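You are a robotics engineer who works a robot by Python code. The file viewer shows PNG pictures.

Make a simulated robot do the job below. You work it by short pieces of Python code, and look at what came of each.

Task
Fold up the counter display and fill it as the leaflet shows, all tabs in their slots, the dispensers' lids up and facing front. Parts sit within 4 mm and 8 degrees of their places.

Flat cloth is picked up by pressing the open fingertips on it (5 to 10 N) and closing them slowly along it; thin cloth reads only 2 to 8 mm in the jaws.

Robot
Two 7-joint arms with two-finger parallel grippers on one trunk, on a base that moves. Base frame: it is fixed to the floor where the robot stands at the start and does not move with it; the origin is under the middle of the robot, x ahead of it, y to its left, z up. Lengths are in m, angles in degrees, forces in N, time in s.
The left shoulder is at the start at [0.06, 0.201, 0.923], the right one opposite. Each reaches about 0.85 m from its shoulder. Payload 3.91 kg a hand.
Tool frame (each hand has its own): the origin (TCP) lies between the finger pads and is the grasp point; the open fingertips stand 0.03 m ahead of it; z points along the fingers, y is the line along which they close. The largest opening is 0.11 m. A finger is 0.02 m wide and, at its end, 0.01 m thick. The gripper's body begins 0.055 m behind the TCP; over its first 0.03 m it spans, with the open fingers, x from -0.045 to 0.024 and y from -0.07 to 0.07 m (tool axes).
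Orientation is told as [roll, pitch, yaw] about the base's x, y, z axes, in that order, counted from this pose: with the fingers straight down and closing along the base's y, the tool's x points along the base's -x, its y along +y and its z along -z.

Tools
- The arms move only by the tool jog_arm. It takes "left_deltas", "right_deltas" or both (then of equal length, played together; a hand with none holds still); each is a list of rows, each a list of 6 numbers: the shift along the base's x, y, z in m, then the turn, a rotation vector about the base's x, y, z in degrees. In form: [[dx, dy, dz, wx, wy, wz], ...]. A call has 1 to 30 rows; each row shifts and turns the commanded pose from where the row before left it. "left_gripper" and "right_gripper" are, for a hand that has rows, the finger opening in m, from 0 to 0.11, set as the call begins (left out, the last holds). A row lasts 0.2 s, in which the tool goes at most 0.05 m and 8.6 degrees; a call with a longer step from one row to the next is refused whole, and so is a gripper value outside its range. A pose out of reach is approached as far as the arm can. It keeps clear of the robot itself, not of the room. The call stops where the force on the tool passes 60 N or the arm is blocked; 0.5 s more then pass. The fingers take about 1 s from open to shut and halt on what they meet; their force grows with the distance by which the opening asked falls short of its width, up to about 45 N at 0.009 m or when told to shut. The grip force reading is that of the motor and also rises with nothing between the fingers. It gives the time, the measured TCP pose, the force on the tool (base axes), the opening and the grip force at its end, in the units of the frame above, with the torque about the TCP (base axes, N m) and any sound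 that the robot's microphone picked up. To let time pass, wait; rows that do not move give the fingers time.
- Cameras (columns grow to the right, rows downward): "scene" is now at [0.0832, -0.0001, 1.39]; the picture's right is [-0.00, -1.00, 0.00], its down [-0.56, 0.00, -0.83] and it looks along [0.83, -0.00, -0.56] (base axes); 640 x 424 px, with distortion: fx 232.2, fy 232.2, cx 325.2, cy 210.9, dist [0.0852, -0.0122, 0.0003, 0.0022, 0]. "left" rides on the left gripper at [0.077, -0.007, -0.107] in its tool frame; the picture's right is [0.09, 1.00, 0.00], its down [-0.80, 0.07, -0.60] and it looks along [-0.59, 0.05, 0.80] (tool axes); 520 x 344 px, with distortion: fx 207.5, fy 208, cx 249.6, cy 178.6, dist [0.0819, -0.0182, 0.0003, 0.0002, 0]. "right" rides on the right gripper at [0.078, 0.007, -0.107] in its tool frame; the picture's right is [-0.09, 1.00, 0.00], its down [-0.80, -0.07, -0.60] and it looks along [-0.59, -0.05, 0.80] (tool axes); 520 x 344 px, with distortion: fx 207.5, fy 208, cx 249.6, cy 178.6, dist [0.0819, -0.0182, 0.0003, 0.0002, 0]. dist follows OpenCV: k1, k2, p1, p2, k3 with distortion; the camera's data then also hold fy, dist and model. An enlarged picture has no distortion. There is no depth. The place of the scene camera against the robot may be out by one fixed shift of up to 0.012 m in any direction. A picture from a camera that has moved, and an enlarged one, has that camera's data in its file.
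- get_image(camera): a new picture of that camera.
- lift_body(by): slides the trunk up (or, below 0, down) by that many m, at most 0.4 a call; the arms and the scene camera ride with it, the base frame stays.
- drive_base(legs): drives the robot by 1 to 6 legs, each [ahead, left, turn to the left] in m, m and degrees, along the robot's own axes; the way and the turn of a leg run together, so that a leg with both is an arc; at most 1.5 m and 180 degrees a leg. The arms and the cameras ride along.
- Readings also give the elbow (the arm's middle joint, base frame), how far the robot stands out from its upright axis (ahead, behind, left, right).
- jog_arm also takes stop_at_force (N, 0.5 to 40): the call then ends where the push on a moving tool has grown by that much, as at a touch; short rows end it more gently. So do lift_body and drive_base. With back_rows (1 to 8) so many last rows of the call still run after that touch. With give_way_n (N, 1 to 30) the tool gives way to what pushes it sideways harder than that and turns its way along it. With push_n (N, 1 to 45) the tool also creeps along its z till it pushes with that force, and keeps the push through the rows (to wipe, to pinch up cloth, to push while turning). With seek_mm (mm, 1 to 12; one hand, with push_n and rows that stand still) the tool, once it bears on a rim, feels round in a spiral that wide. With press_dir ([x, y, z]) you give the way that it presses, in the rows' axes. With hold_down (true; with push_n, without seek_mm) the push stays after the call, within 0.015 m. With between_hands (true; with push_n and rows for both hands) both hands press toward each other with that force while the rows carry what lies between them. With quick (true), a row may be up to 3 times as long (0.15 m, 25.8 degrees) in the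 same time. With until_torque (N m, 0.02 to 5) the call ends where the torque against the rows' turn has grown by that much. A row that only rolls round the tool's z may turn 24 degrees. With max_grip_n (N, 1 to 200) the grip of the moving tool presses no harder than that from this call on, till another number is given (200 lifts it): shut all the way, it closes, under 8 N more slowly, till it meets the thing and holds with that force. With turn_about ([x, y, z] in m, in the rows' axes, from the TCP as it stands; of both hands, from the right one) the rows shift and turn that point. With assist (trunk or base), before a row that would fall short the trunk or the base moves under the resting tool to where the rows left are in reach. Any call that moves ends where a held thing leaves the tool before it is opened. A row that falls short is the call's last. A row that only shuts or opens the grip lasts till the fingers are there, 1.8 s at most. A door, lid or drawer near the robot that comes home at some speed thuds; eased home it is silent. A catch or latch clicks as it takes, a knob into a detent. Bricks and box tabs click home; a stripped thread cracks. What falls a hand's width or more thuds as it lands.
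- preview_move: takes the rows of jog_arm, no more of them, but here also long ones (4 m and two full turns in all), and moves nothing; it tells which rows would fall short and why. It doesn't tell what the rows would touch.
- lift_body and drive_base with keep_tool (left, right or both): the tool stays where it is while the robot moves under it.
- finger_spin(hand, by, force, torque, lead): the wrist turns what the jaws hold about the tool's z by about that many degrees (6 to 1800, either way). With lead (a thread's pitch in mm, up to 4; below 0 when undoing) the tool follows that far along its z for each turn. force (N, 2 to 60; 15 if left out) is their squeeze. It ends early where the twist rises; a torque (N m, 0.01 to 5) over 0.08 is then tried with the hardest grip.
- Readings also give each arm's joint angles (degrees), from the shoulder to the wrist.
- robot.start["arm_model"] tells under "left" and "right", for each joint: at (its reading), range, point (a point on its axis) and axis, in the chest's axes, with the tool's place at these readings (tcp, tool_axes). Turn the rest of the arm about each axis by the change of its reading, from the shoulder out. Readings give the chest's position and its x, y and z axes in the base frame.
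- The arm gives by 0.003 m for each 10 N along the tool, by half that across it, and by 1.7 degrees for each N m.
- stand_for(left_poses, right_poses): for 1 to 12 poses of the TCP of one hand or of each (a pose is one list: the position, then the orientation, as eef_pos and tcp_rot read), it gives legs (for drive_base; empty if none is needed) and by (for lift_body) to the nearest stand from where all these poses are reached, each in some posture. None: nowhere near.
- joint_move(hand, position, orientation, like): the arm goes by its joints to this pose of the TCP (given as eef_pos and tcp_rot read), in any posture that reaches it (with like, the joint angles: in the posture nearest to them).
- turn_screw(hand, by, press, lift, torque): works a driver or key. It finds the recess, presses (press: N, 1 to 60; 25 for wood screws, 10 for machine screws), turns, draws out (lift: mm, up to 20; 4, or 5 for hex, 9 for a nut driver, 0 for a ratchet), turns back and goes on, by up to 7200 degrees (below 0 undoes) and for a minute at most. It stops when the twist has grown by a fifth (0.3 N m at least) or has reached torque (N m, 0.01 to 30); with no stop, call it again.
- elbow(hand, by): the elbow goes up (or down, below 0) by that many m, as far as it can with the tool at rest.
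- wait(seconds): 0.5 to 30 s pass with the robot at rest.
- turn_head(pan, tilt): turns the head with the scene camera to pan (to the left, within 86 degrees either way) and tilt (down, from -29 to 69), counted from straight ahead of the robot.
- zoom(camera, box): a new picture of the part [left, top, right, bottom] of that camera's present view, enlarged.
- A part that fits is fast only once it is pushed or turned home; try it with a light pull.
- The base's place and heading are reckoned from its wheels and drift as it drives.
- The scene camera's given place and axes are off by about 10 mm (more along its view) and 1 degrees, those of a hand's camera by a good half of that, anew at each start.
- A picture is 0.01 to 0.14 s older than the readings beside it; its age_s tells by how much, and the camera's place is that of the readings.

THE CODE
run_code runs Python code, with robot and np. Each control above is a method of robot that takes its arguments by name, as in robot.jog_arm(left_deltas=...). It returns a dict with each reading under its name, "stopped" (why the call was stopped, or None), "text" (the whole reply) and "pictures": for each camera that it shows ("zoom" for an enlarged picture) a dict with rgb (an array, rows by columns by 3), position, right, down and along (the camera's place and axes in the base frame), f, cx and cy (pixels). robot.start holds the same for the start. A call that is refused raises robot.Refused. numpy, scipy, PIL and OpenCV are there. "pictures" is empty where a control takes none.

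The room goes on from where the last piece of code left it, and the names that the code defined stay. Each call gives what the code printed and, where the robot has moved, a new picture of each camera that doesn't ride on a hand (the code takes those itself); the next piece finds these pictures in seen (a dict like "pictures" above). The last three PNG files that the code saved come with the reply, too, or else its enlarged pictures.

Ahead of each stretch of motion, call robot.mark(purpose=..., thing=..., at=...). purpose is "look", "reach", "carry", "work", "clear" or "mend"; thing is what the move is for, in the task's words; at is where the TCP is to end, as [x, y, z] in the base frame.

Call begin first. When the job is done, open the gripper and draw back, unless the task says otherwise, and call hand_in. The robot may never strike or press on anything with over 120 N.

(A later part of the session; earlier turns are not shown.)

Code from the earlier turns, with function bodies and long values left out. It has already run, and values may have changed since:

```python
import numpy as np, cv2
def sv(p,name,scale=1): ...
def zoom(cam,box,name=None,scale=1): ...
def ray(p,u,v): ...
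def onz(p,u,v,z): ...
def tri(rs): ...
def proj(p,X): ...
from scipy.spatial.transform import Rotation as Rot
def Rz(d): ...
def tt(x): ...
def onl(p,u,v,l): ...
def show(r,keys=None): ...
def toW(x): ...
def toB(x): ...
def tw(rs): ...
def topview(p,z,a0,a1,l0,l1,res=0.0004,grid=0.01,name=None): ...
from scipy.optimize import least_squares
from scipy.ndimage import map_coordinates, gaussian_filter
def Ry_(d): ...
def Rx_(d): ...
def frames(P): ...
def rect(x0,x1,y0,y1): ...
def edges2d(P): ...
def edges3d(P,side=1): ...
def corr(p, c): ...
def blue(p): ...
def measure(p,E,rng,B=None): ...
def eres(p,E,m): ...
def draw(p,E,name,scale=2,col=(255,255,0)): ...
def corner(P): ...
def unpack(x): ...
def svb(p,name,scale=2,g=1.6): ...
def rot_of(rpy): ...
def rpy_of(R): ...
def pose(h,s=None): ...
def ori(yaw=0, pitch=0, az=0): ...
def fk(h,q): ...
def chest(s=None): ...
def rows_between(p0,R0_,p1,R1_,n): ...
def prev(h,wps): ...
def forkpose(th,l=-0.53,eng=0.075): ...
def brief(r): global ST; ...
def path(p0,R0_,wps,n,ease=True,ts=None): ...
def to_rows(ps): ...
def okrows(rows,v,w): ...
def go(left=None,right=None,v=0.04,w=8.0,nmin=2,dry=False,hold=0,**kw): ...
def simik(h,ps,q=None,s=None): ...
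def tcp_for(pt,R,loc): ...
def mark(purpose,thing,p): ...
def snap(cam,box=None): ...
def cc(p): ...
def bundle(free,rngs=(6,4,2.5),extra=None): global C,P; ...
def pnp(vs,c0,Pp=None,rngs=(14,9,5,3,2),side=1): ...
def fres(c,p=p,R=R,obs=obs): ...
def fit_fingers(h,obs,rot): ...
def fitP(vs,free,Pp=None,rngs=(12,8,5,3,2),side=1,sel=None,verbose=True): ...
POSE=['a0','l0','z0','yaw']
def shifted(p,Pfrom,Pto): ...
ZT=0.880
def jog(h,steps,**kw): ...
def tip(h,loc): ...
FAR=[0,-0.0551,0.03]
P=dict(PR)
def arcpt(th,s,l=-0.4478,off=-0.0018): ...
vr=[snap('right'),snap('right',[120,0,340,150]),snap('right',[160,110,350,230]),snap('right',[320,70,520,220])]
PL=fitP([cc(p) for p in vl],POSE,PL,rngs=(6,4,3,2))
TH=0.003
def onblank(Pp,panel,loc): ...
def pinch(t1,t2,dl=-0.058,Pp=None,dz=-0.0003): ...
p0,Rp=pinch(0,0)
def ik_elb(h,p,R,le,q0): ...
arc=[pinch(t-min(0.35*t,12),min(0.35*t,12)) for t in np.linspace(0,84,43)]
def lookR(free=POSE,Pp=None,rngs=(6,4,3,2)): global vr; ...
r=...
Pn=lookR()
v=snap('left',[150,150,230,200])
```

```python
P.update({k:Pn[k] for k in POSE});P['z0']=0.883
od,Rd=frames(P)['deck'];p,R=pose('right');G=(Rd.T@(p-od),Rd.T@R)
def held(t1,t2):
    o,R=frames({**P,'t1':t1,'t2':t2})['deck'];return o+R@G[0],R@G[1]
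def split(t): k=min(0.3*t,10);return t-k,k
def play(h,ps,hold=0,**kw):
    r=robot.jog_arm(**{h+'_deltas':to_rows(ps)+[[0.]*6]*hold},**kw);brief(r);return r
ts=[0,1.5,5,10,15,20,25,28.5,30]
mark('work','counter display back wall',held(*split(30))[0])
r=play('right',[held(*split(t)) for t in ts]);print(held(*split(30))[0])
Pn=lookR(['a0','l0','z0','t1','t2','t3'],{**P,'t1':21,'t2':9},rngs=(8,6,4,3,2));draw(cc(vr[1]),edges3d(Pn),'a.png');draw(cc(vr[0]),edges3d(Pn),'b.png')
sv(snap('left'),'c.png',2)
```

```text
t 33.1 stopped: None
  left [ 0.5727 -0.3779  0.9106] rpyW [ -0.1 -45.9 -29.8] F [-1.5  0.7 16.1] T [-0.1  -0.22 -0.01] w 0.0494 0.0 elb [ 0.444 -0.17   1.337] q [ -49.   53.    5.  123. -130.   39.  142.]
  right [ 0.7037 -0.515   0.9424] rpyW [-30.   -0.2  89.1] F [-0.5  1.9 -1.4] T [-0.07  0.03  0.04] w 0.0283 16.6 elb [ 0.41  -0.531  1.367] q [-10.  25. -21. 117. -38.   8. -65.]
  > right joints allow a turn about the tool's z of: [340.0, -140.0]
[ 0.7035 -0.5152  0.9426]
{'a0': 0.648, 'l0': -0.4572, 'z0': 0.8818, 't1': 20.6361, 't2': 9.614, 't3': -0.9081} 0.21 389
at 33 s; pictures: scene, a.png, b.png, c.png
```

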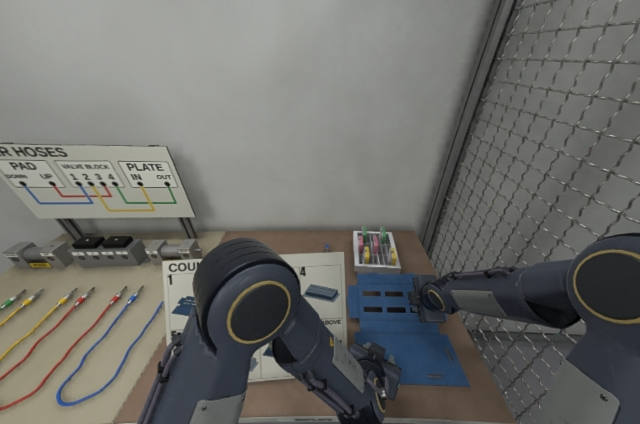

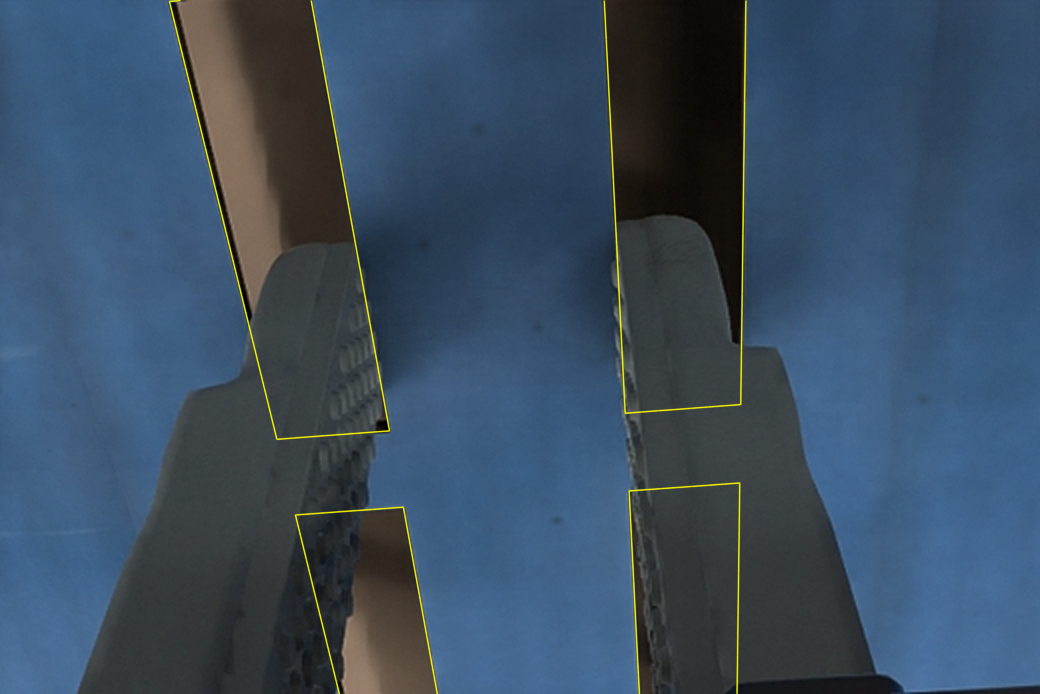

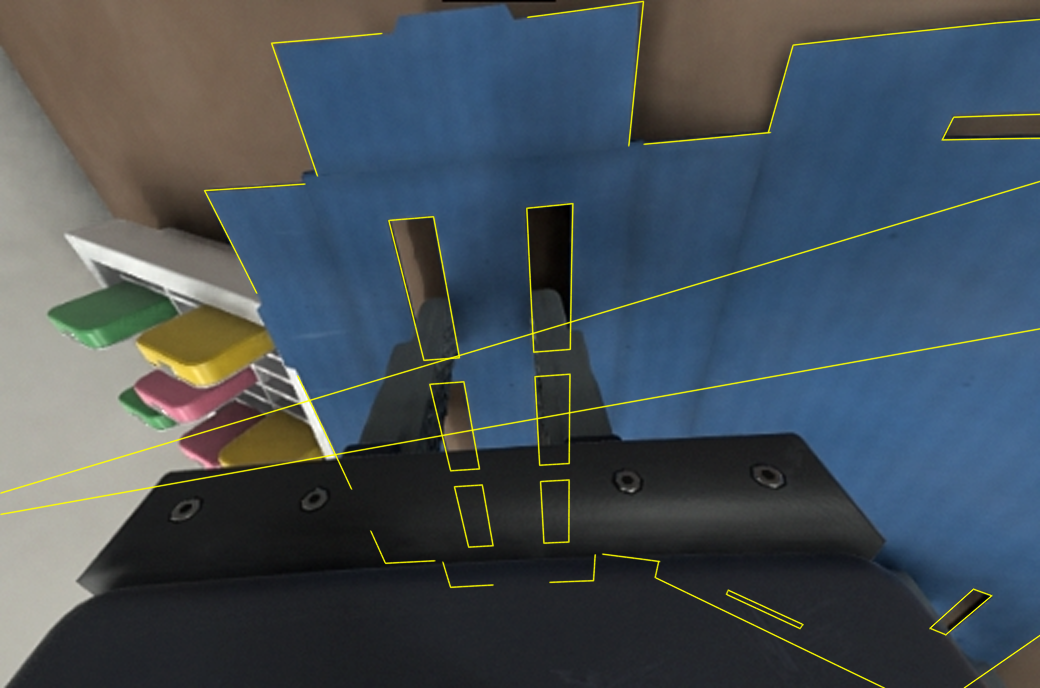

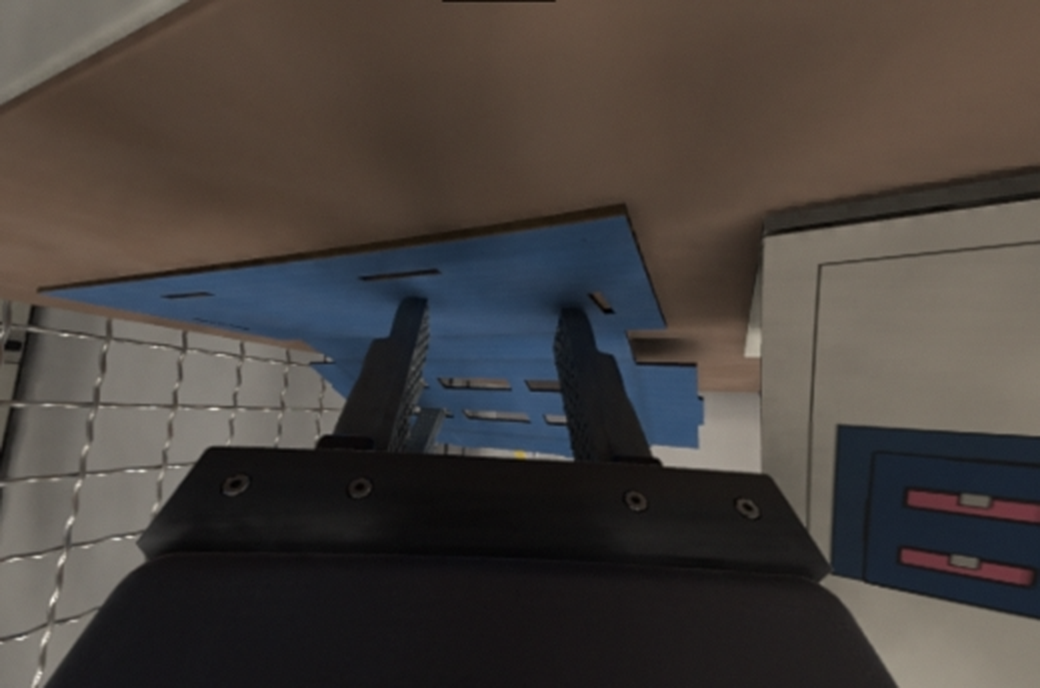

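```python
ts=[30,31.5,35,39,43,48,53,58,63,68,73,78,82,84]
ps=[held(*split(t)) for t in ts]
for o in simik('right',ps)[::3]: print(o[0].round(),o[1].round(3))
mark('work','counter display back wall',ps[-1][0])
r=play('right',ps);print(ps[-1][0])
Pn=lookR(['a0','l0','z0','t1','t2','t3'],{**P,'t1':74,'t2':10},rngs=(8,6,4,3,2));sv(vr[0],'b.png',2)
sv(snap('left'),'c.png',2)
s=snap('scene',[335,265,480,395]);draw(cc(s),edges3d(Pn),'a.png');
```

```text
[-10.  26. -21. 116. -38.   9. -64.] [ 0.411 -0.532  1.367]
[-27.  28. -42. 124. -38.  -9. -61.] [ 0.407 -0.487  1.378]
[-35.  33. -56. 134. -27. -37. -70.] [ 0.419 -0.448  1.374]
[-28.  42. -54. 143. -19. -69. -75.] [ 0.466 -0.438  1.345]
[ -16.   55.  -46.  146.  -14. -101.  -77.] [ 0.532 -0.446  1.281]
t 36.1 stopped: None
  left [ 0.5727 -0.3779  0.9106] rpyW [ -0.1 -45.9 -29.8] F [-0.5  0.1 16.4] T [-0.07 -0.26 -0.02] w 0.0494 0.0 elb [ 0.444 -0.17   1.337] q [ -49.   53.    5.  123. -130.   39.  142.]
  right [ 0.6299 -0.5171  0.9643] rpyW [-84.2  -0.2  89.1] F [ 0.7  0.  -1.1] T [-0.02  0.01  0.02] w 0.0283 16.5 elb [ 0.544 -0.455  1.267] q [ -13.   57.  -44.  146.  -14. -107.  -78.]
  > right joints allow a turn about the tool's z of: [360.0, -80.0]
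[ 0.6308 -0.5141  0.9641]
{'a0': 0.6465, 'l0': -0.4591, 'z0': 0.883, 't1': 73.9804, 't2': 9.96, 't3': -604759443125.5208} 0.9 305
at 36 s; pictures: scene, b.png, c.png, a.png
```

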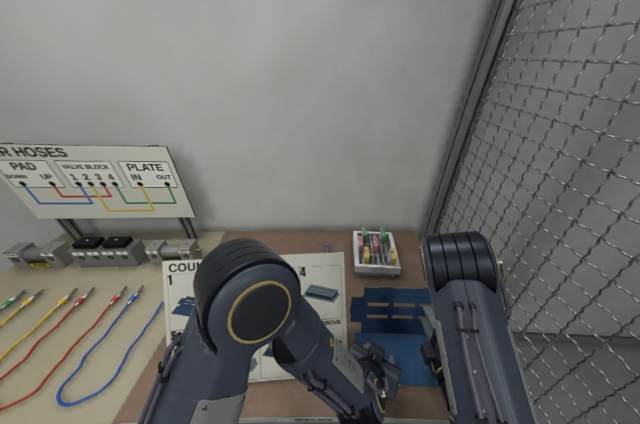

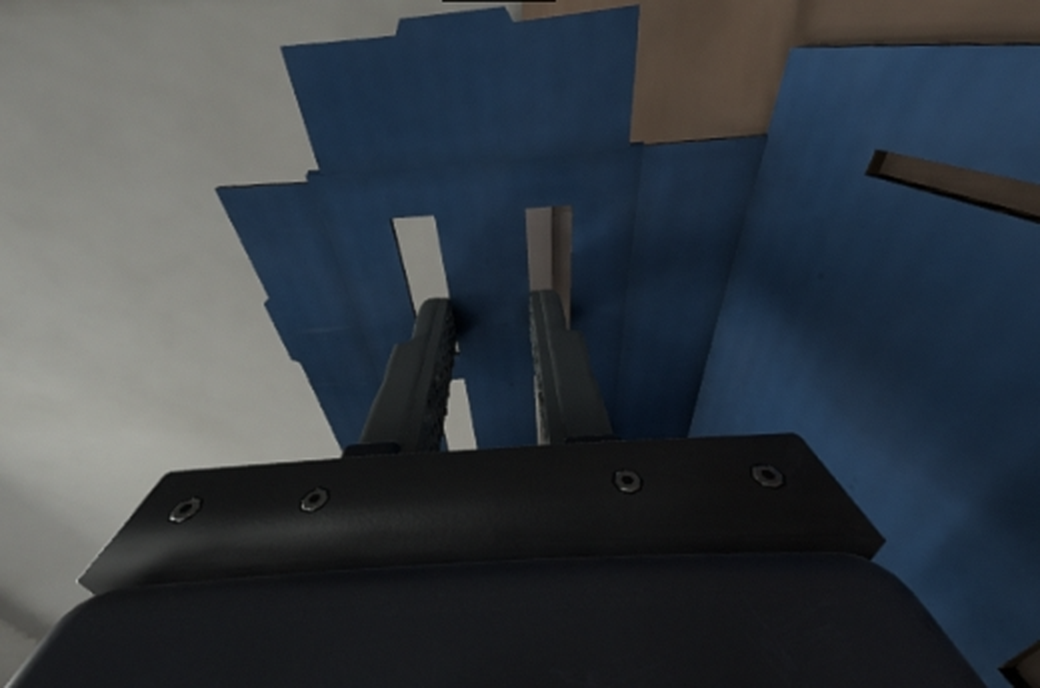

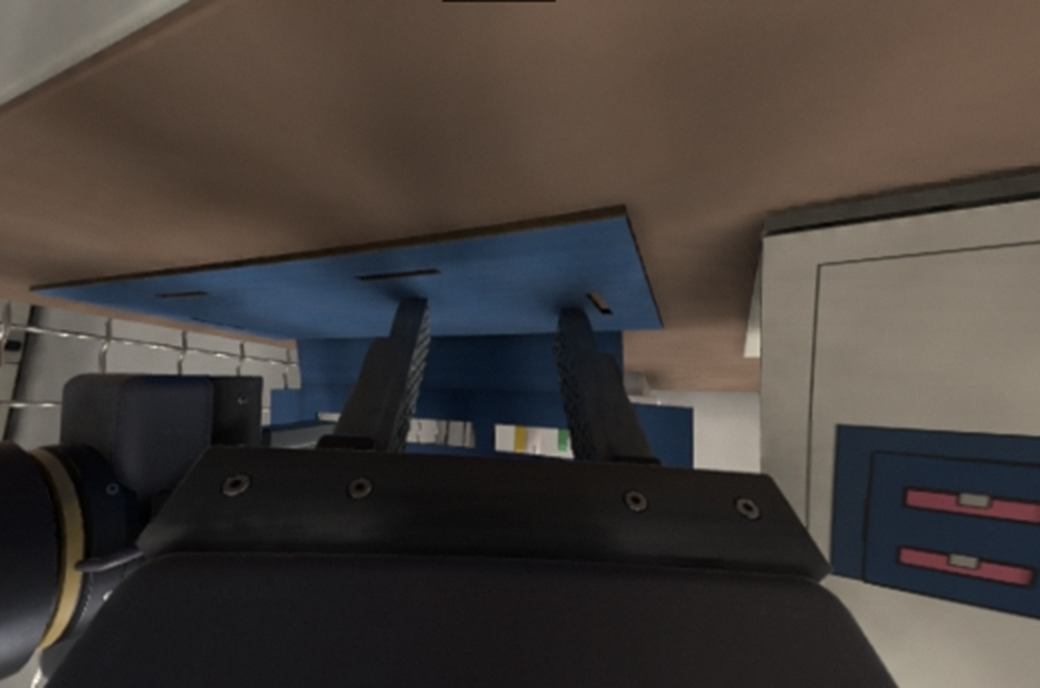

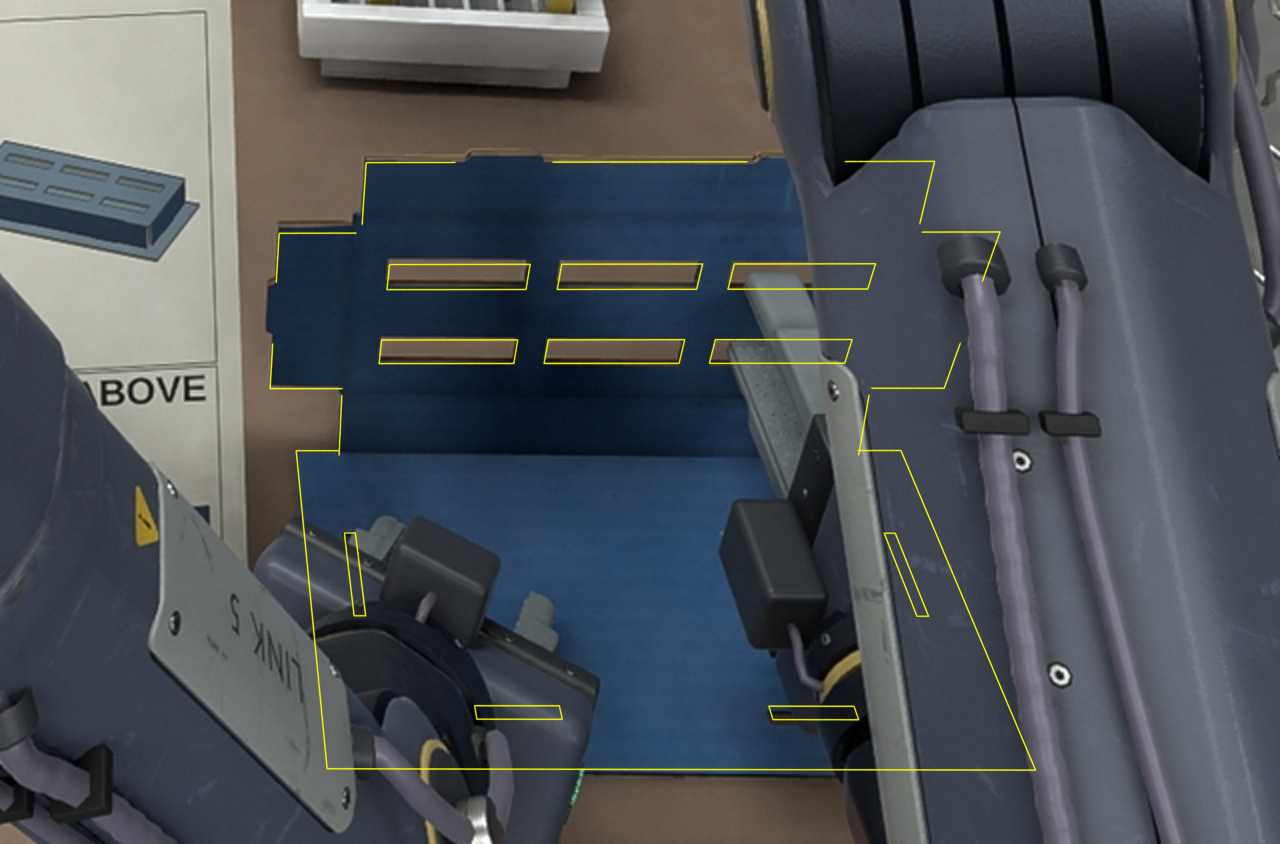

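```python
_fitP_old=fitP
def fitP(vs,free,Pp=None,rngs=(12,8,5,3,2),side=1,sel=None,verbose=True):
    Pp=dict(Pp or P);Bs=[blue(p) for p in vs];x=np.array([Pp[k] for k in free],float);x0=x.copy()
    sg=np.array([20. if k[0]=='t' else 3. if k=='yaw' else .01 for k in free])
    for rng in rngs:
        E=edges3d({**Pp,**dict(zip(free,x))},side)
        M=[measure(p,E,max(rng*p['f']/520,2),B) for p,B in zip(vs,Bs)]
        if sel is not None: M=[m[np.isin(m[:,0].astype(int),sel)] for m in M]
        def f(x):
            E=edges3d({**Pp,**dict(zip(free,x))},side);return np.concatenate([eres(p,E,m) for p,m in zip(vs,M)]+[(x-x0)/sg])
        o=least_squares(f,x,loss='cauchy',f_scale=max(rng/4,0.5),x_scale=sg);x=o.x
    Pp.update(zip(free,map(float,x)))
    if verbose: print({k:round(Pp[k],4) for k in free},round(float(np.median(np.abs(o.fun))),2),len(o.fun))
    return Pp
def blue(p):
    im=gaussian_filter(p['rgb'].astype(float),(0.6,0.6,0)); return 160*(im[...,2]-im[...,0])/(im[...,2]+im[...,0]+25)
p,R=pose('right')
p1=np.array([0.612,-0.517,1.03]);R1_=ori(89,55)
mark('reach','counter display deck',p1)
r=jog('right',[[0,0,0]],right_gripper=0.0345)
ps=go(right=[(p+[-0.006,0,0.001],ori(89,82)),(p1,R1_)],dry=True)
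Pq={**P,'t1':60,'t2':5}
vr=[snap('right'),snap('right',[100,0,440,220])];sv(vr[0],'b.png',2)
s=snap('scene',[335,265,480,395]);draw(cc(s),edges3d(Pq),'a.png');
vl=snap('left',[270,140,370,232]);draw(cc(vl),edges3d({**PL,'t1':60,'t2':5}),'c.png');
```

```text
t 37.4 stopped: None
  left [ 0.5726 -0.3779  0.9106] rpyW [ -0.1 -45.9 -29.8] F [ 0.6 -0.6 15.5] T [-0.05 -0.22  0.  ] w 0.0494 0.0 elb [ 0.444 -0.17   1.337] q [ -49.   53.    5.  123. -130.   39.  142.]
  right [ 0.6279 -0.5165  0.9627] rpyW [-84.1  -0.2  89.1] F [-0.2  0.4  0.3] T [-0.03  0.01  0.  ] w 0.0342 0.0 elb [ 0.544 -0.455  1.266] q [ -13.   57.  -44.  146.  -14. -107.  -78.]
  > left_mean force: [0.25, 0.15, 15.77]
  > right_mean force: [0.35, 0.08, -0.01]
  > right joints allow a turn about the tool's z of: [360.0, -80.0]
5 every row is in reach
at 37 s; pictures: scene, b.png, a.png, c.png
```

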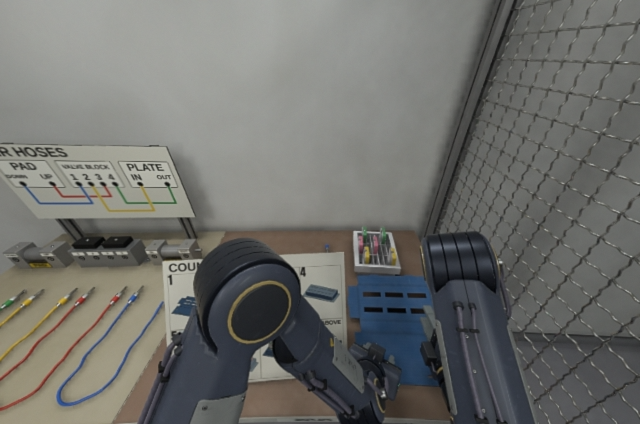

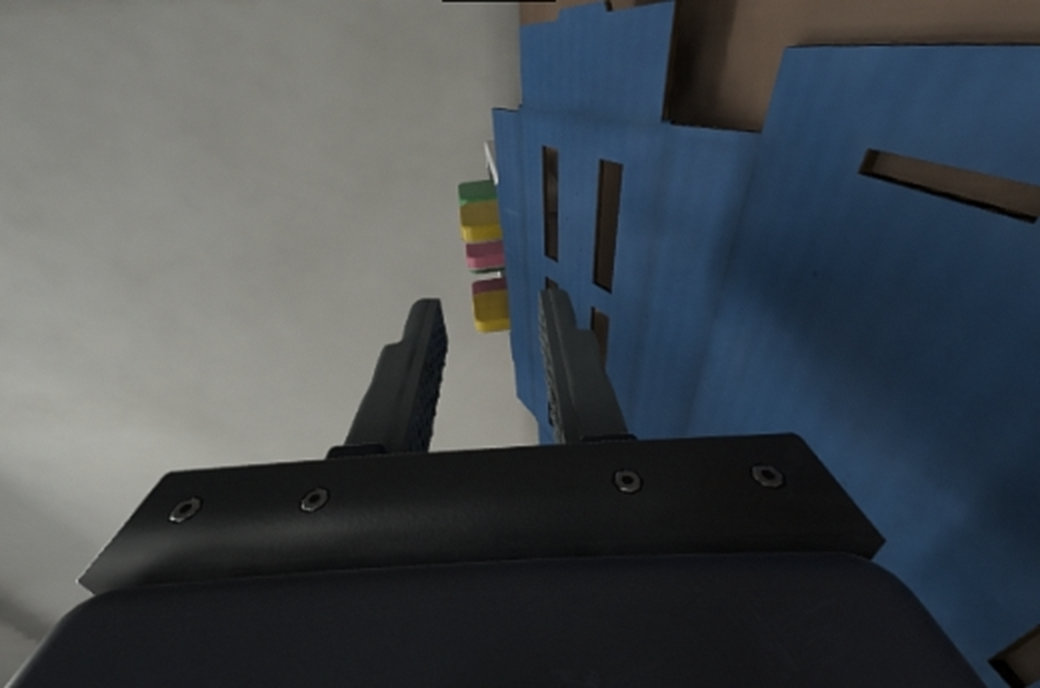

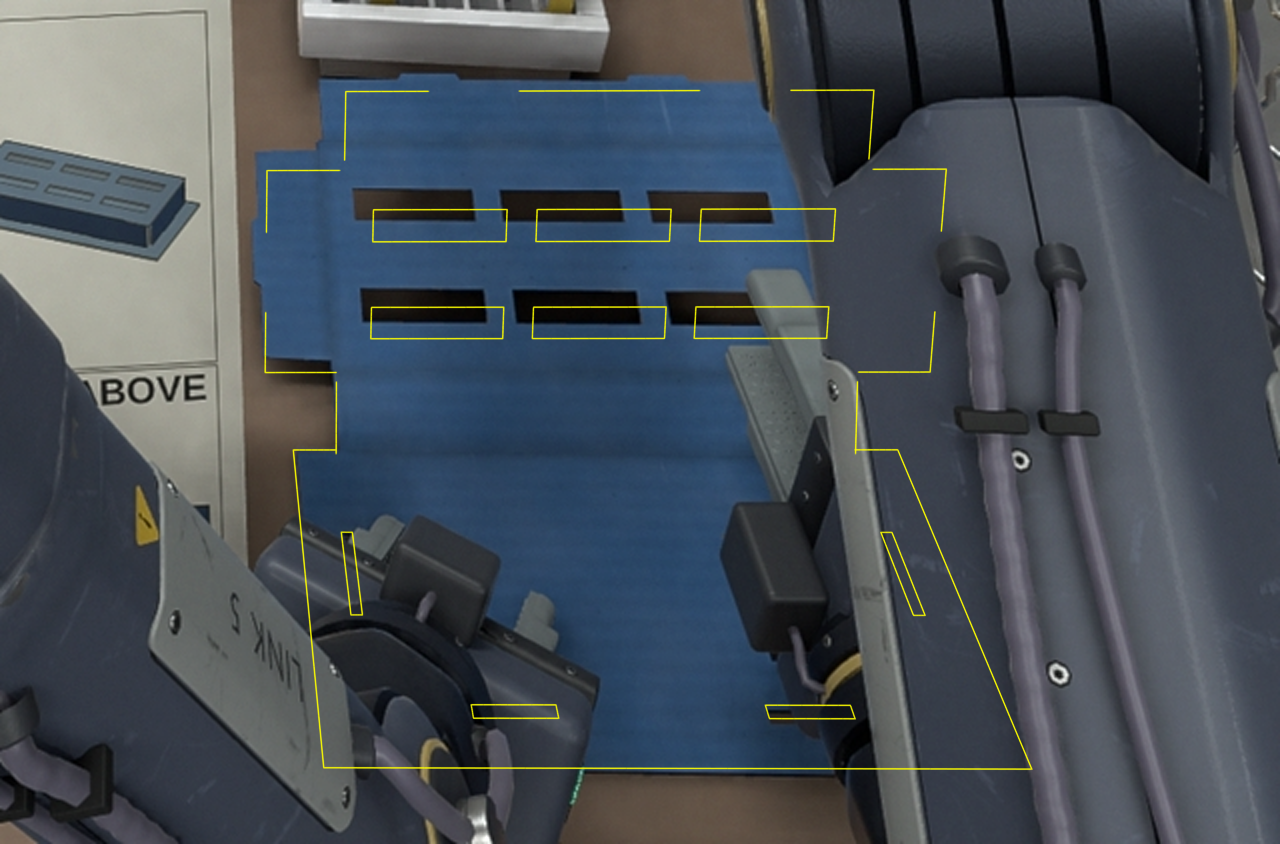

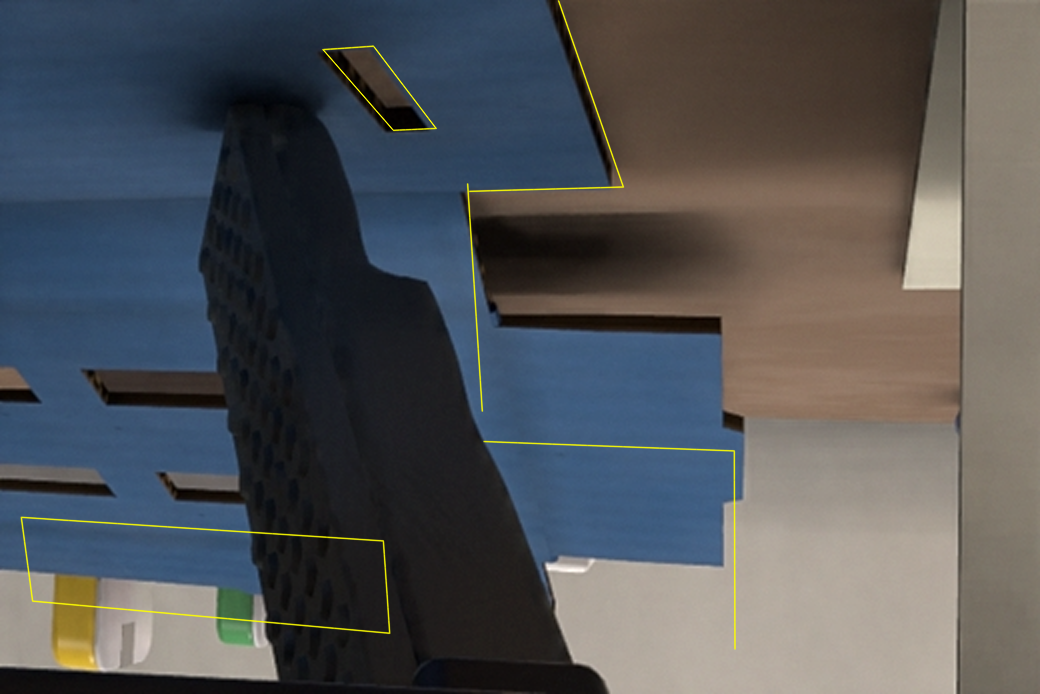

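```python
Pq={**P,'t1':32,'t2':-8,'a0':0.645,'l0':-0.459,'yaw':-1.5}
Pn=fitP([cc(p) for p in vr],POSE+['t1','t2','t3','t5'],Pq,rngs=(16,12,8,5,3,2))
Ps=fitP([cc(s)],['a0','l0','yaw','t1','t2'],Pn,rngs=(4,3,2))
PL=fitP([cc(vl),cc(snap('left'))],POSE+['t1','t2','t4'],{**Pn,'a0':PL['a0']-.001,'l0':PL['l0']-.001,'z0':PL['z0']},rngs=(8,5,3,2))
draw(cc(vr[1]),edges3d(Pn),'a.png');draw(cc(s),edges3d(Ps),'b.png');
```

```text
{'a0': 0.6474, 'l0': -0.4581, 'z0': 0.884, 'yaw': -1.5138, 't1': 22.2733, 't2': -0.7161, 't3': 0.5225, 't5': 0.4931} 0.34 322
{'a0': 0.6446, 'l0': -0.4587, 'yaw': -1.4966, 't1': 31.1114, 't2': -11.0453} 0.7 223
{'a0': 0.6489, 'l0': -0.4641, 'z0': 0.8822, 'yaw': -1.6151, 't1': 22.0648, 't2': -0.5738, 't4': 0.8172} 0.4 315
at 37 s; pictures: a.png, b.png
```

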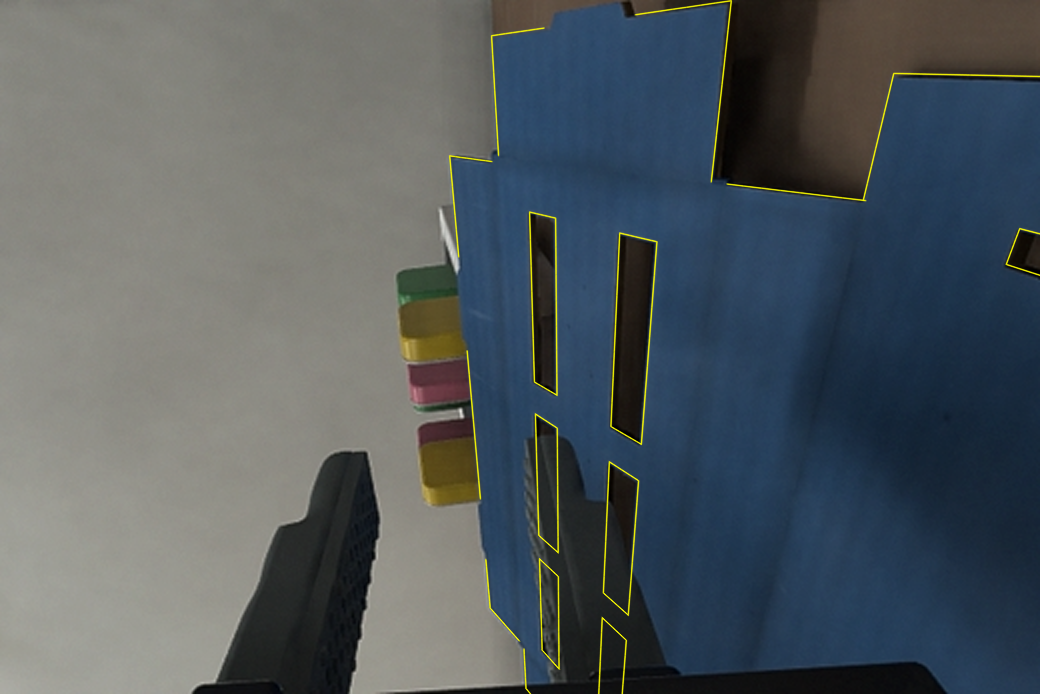

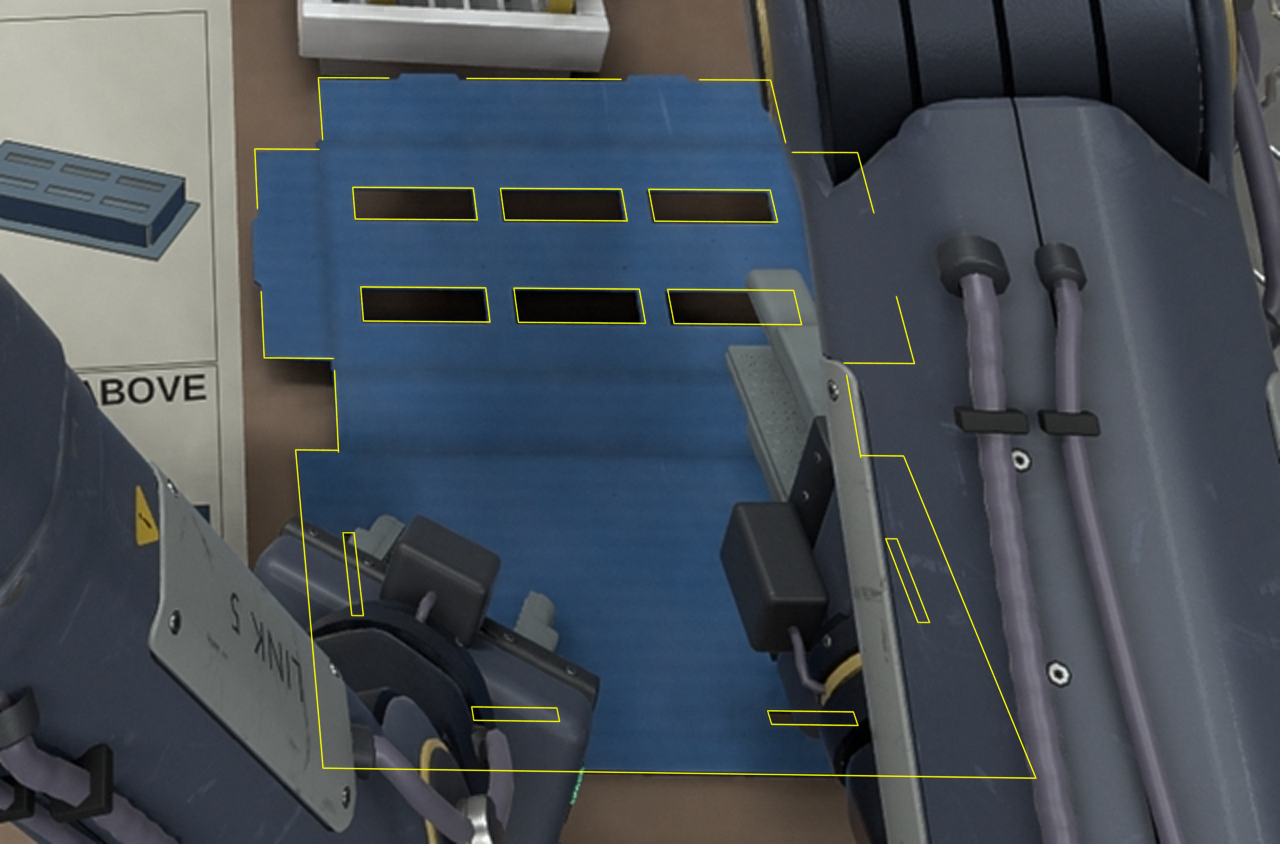

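```python
P.update(a0=0.6455,l0=-0.4585,z0=0.883,yaw=-1.52,t1=22.2,t2=-0.6,t3=0,t4=0,t5=0)
def bl(x,y,h,Pp=None):
    Pp=Pp or P;return np.array([Pp['a0'],Pp['l0'],ZT])+Rz(Pp['yaw'])@[x,y,h]
def farpose(x,h,pitch=0,dl=-0.075):
    R=Rz(P['yaw'])@ori(90,pitch);return tcp_for(bl(x,dl,h),R,FAR),R
def handpts(p,R,w):
    L=[[x,s*(w/2+y),z] for x in(-.01,.01) for s in(1,-1) for y,z in((0,.03),(.01,.03),(.015,.011),(0,0),(0,-.02),(.02,-.04))]
    L+=[[x,y,z] for x in(-.024,.024) for y in(-.07,0,.07) for z in(-.055,-.10)]+[[-.045,y,z] for y in(-.02,.02) for z in(-.055,-.1)]+[[x,y,z] for x in(.06,.10) for y in(-.025,.025) for z in(-.09,-.135)]
    return p+np.array(L)@R.T
wps=[([0.665,-0.525,1.005],ori(89,48)),([0.735,-0.535,1.005],ori(88.5,8)),farpose(0.158,0.066,-6),farpose(0.154,0.021,-6)]
ps=go(right=wps,dry=True)['right']
o_,Rd=frames(P)['deck']
for (p,R),o in zip(ps,simik('right',ps)):
    q=(handpts(p,R,.11)-o_)@Rd;m=(q[:,0]>-.03)&(q[:,0]<.134)
    print(o[0].round(),o[1].round(3),round(q[m&(q[:,2]>-.004),2].min(),3) if m.any() else None)
```

```text
17 every row is in reach
[ -12.   57.  -44.  146.  -14. -107.  -79.] [ 0.545 -0.457  1.266] 0.01
[ -13.   56.  -45.  146.  -14. -105.  -78.] [ 0.54  -0.456  1.272] 0.011
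[-16.  52. -47. 147. -16. -98. -78.] [ 0.524 -0.453  1.293] 0.015
[-21.  45. -52. 147. -19. -87. -77.] [ 0.492 -0.45   1.326] 0.021
[-29.  36. -57. 146. -23. -69. -77.] [ 0.441 -0.452  1.362] 0.03
[-39.  27. -63. 142. -27. -48. -76.] [ 0.386 -0.465  1.389] 0.04
[-45.  20. -65. 137. -30. -28. -73.] [ 0.351 -0.481  1.399] 0.047
[-42.  16. -59. 131. -36. -12. -68.] [ 0.338 -0.502  1.399] 0.051
[-22.  13. -34. 124. -41.   4. -65.] [ 0.337 -0.537  1.392] 0.053
[ -5.  14. -14. 116. -33.  19. -73.] [ 0.351 -0.556  1.383] 0.055
[ -2.  19.  -9. 107. -26.  31. -79.] [ 0.374 -0.557  1.375] 0.058
[ -1.  23.  -7.  98. -22.  43. -83.] [ 0.401 -0.556  1.365] 0.061
[ -0.  29.  -6.  89. -20.  54. -85.] [ 0.429 -0.552  1.352] 0.064
[  0.  35.  -6.  80. -18.  65. -86.] [ 0.46  -0.547  1.333] 0.062
[  1.  40.  -6.  73. -17.  72. -87.] [ 0.485 -0.543  1.314] 0.053
[  2.  42.  -6.  74. -17.  69. -87.] [ 0.492 -0.544  1.307] 0.034
[  2.  43.  -7.  76. -18.  66. -87.] [ 0.497 -0.544  1.302] 0.018
[  2.  43.  -7.  76. -18.  65. -87.] [ 0.499 -0.545  1.3  ] 0.012
at 37 s; pictures: scene
```

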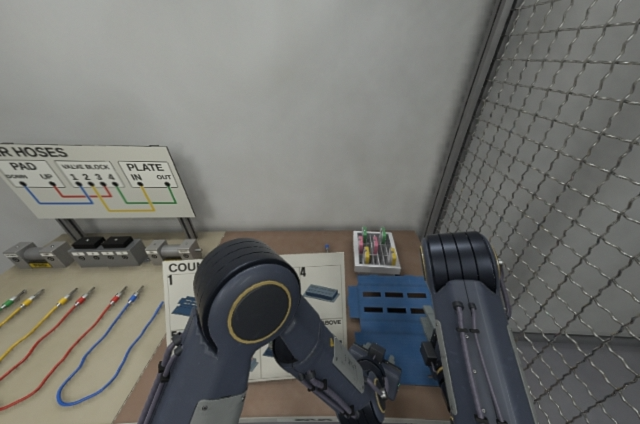

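```python
wps=[([0.665,-0.525,1.005],ori(89,48)),([0.735,-0.535,1.005],ori(88.5,8)),farpose(0.164,0.070,-6),farpose(0.157,0.021,-6)]
mark('reach','counter display deck',wps[-1][0])
r=go(right=wps,right_gripper=0.11)
Pn=lookR(POSE+['t1','t2','t3'],P);draw(cc(vr[0]),edges3d(Pn),'b.png');
```

```text
t 41.2 stopped: None
  left [ 0.5726 -0.378   0.9106] rpyW [ -0.1 -45.9 -29.8] F [ 0.3 -0.2 15. ] T [-0.11 -0.22 -0.01] w 0.0494 0.0 elb [ 0.444 -0.17   1.337] q [ -49.   53.    5.  123. -130.   39.  142.]
  right [ 0.7522 -0.5353  0.9379] rpyW [ 6.2  0.  88.7] F [ 1.  -0.7 -0.5] T [-0.03 -0.01  0.03] w 0.1099 0.1 elb [ 0.501 -0.542  1.299] q [  2.  44.  -7.  74. -17.  66. -88.]
  > right joints allow a turn about the tool's z of: [300.0, -100.0]
{'a0': 0.6457, 'l0': -0.4599, 'z0': 0.8795, 'yaw': -1.4182, 't1': 23.8571, 't2': -2.2391, 't3': 1.6935} 0.3 610
at 41 s; pictures: scene, b.png
```

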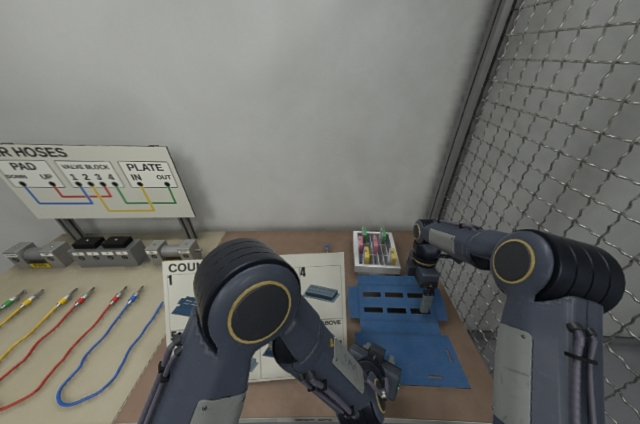

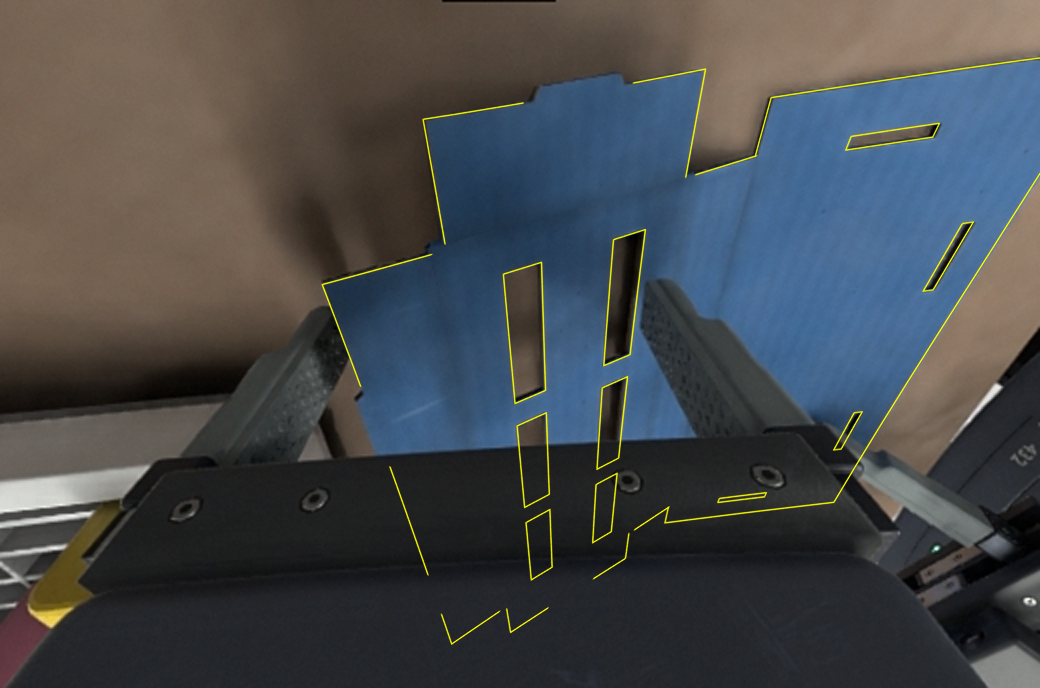

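```python
def Tdeck(t1,t2,d=0.056):
    v=np.array([0,0,TH/2])+Ry_(t1)@[P['WH'],0,0]+Ry_(t1+t2)@[d,0,-TH/2];return v[0],v[2]
Tp=[(0.157,0.021,-6),(0.152,0.022,-6),(0.145,0.028,-6),(0.135,0.044,-6),(0.122,0.062,-5.5),(0.106,0.078,-5),(0.088,0.092,-4),(0.069,0.101,-3),(0.049,0.102,-2),(0.030,0.096,-1),(0.013,0.090,0),(*Tdeck(78,22),0),(*Tdeck(82,29),0),(*Tdeck(85,36),0),(*Tdeck(86,39),0)]
ps=[farpose(*t) for t in Tp]
mark('work','counter display deck',ps[-1][0])
r=play('right',ps);print(ps[-1][0])
vr=[snap('right')];Pq={**P,'t1':86,'t2':39}
draw(cc(vr[0]),edges3d(Pq),'b.png')
s=snap('scene',[335,275,480,400]);draw(cc(s),edges3d(Pq),'a.png');
vl=snap('left',[270,140,370,232]);draw(cc(vl),edges3d({**PL,'t1':86,'t2':39}),'c.png');
```

```text
t 44.4 stopped: None
  left [ 0.5726 -0.3781  0.9106] rpyW [ -0.1 -45.9 -29.8] F [-0.  -0.8 15.4] T [-0.1  -0.22 -0.01] w 0.0494 0.0 elb [ 0.444 -0.168  1.334] q [ -48.   53.    5.  123. -130.   39.  142.]
  right [ 0.5626 -0.5313  0.9926] rpyW [ 0.  -0.3 88.5] F [0.6 1.  1.2] T [-0.01 -0.05 -0.02] w 0.1099 0.0 elb [ 0.316 -0.564  1.389] q [ -2.   8.  -8. 119. -24.  52. -81.]
  > right joints allow a turn about the tool's z of: [260.0, -90.0]
[ 0.5598 -0.5313  0.9899]
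at 44 s; pictures: scene, b.png, a.png, c.png
```

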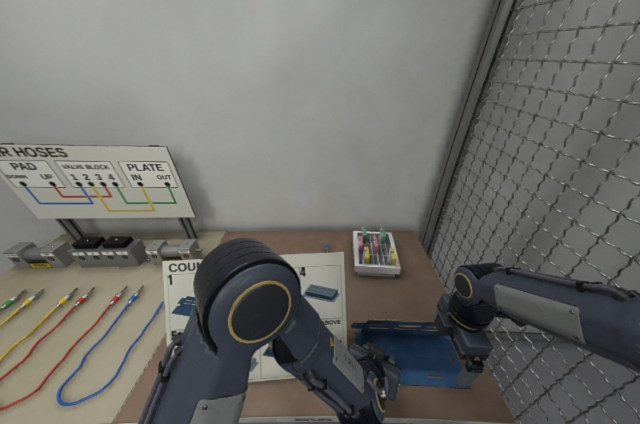

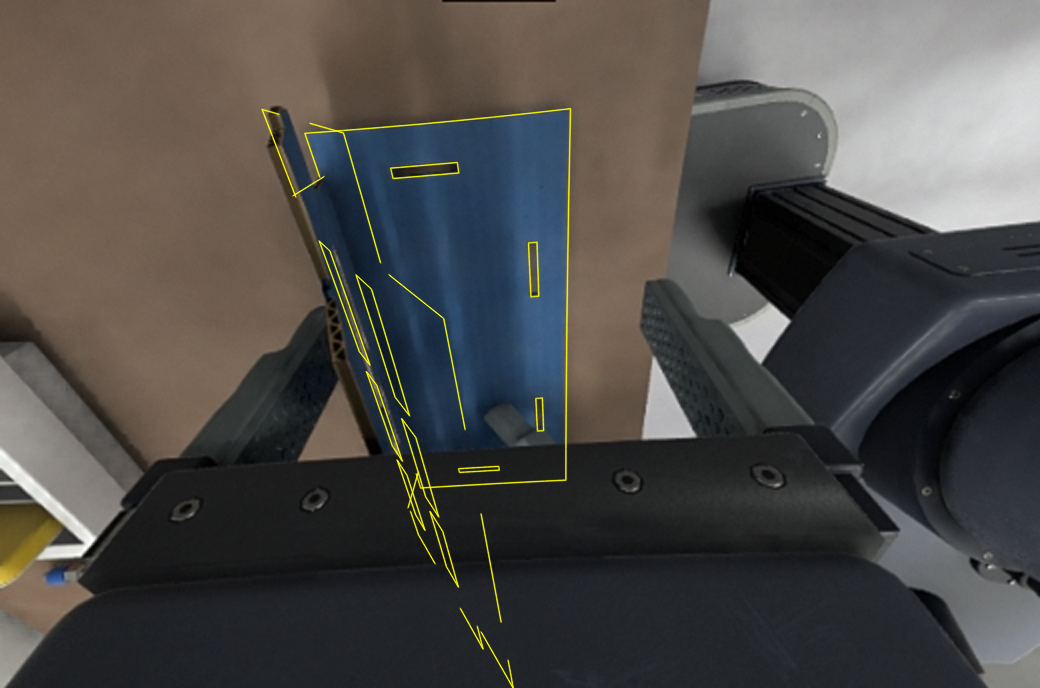

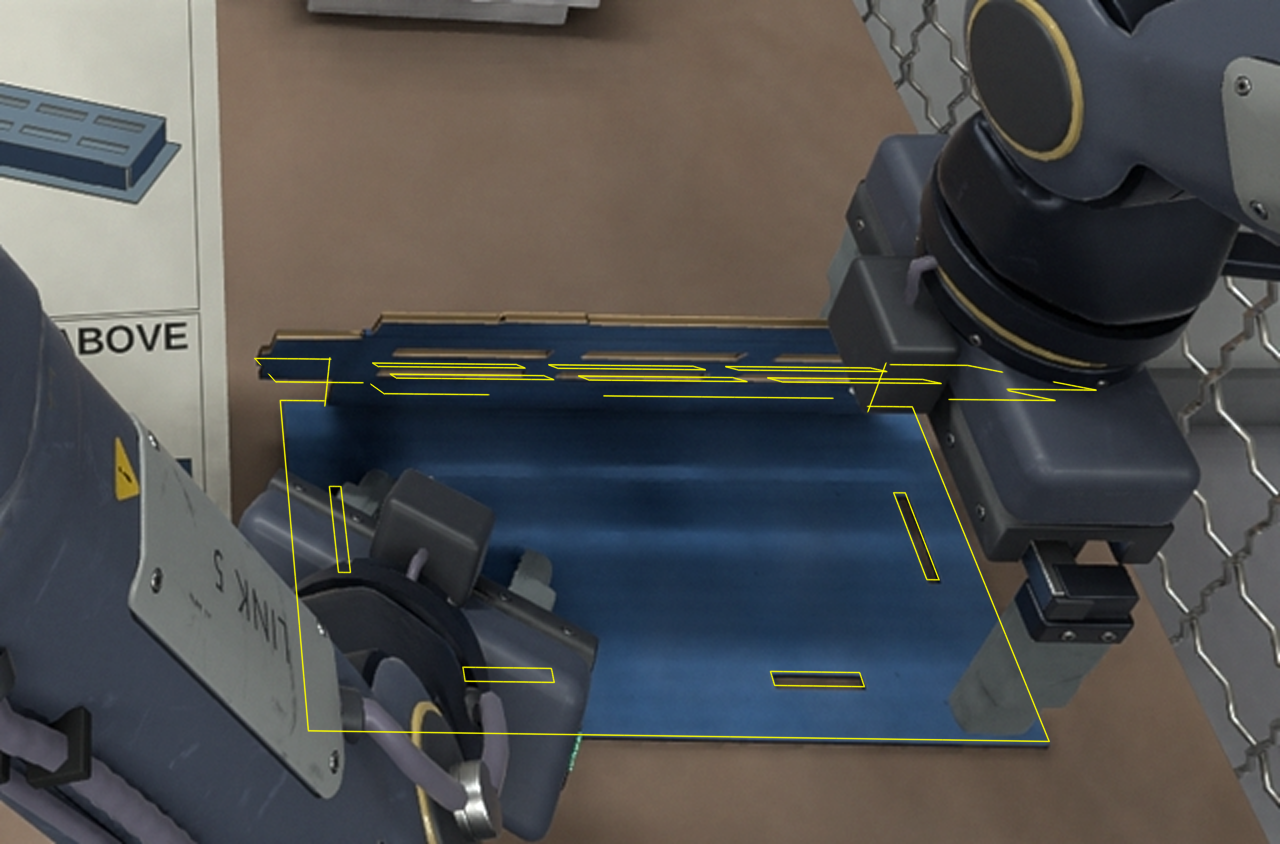

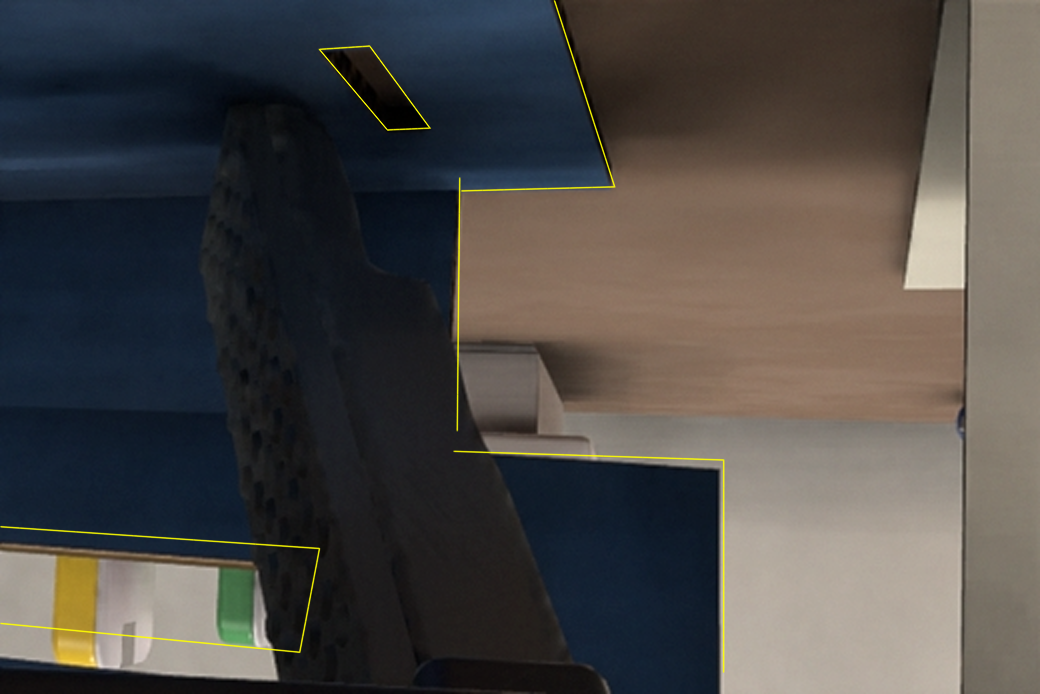

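```python
v=snap('right',[110,40,230,200]);svb(v,'a.png',2.5,2)
BASE=list(range(21))
Pn=fitP([cc(vr[0]),cc(snap('right',[140,40,300,170]))],POSE,P,rngs=(4,3,2),sel=BASE)
for t1,t2 in((100,14),(97,18)):
    Ps=fitP([cc(s)],['t1','t2','t3'],{**P,'t1':t1,'t2':t2},rngs=(4,3,2))
    Pl=fitP([cc(vl)],['t1','t2'],{**PL,'t1':t1,'t2':t2},rngs=(6,4,3,2))
v2=snap('right',[120,45,190,110]);E=np.r_[edges3d({**Pn,'t1':100,'t2':14},1),edges3d({**Pn,'t1':100,'t2':14},-1)[21:]];draw(cc(v),E,'b.png',2.5);svb(v2,'c.png',2,2)
```

```text
{'a0': 0.6461, 'l0': -0.4582, 'z0': 0.8808, 'yaw': -1.6124} 0.18 176
{'t1': 103.2826, 't2': 8.8196, 't3': 0.6673} 0.78 259
{'t1': 90.885, 't2': 24.698} 0.85 110
{'t1': 103.1485, 't2': 9.007, 't3': 0.5734} 0.79 259
{'t1': 90.5745, 't2': 24.9955} 0.83 109
at 44 s; pictures: a.png, b.png, c.png
```

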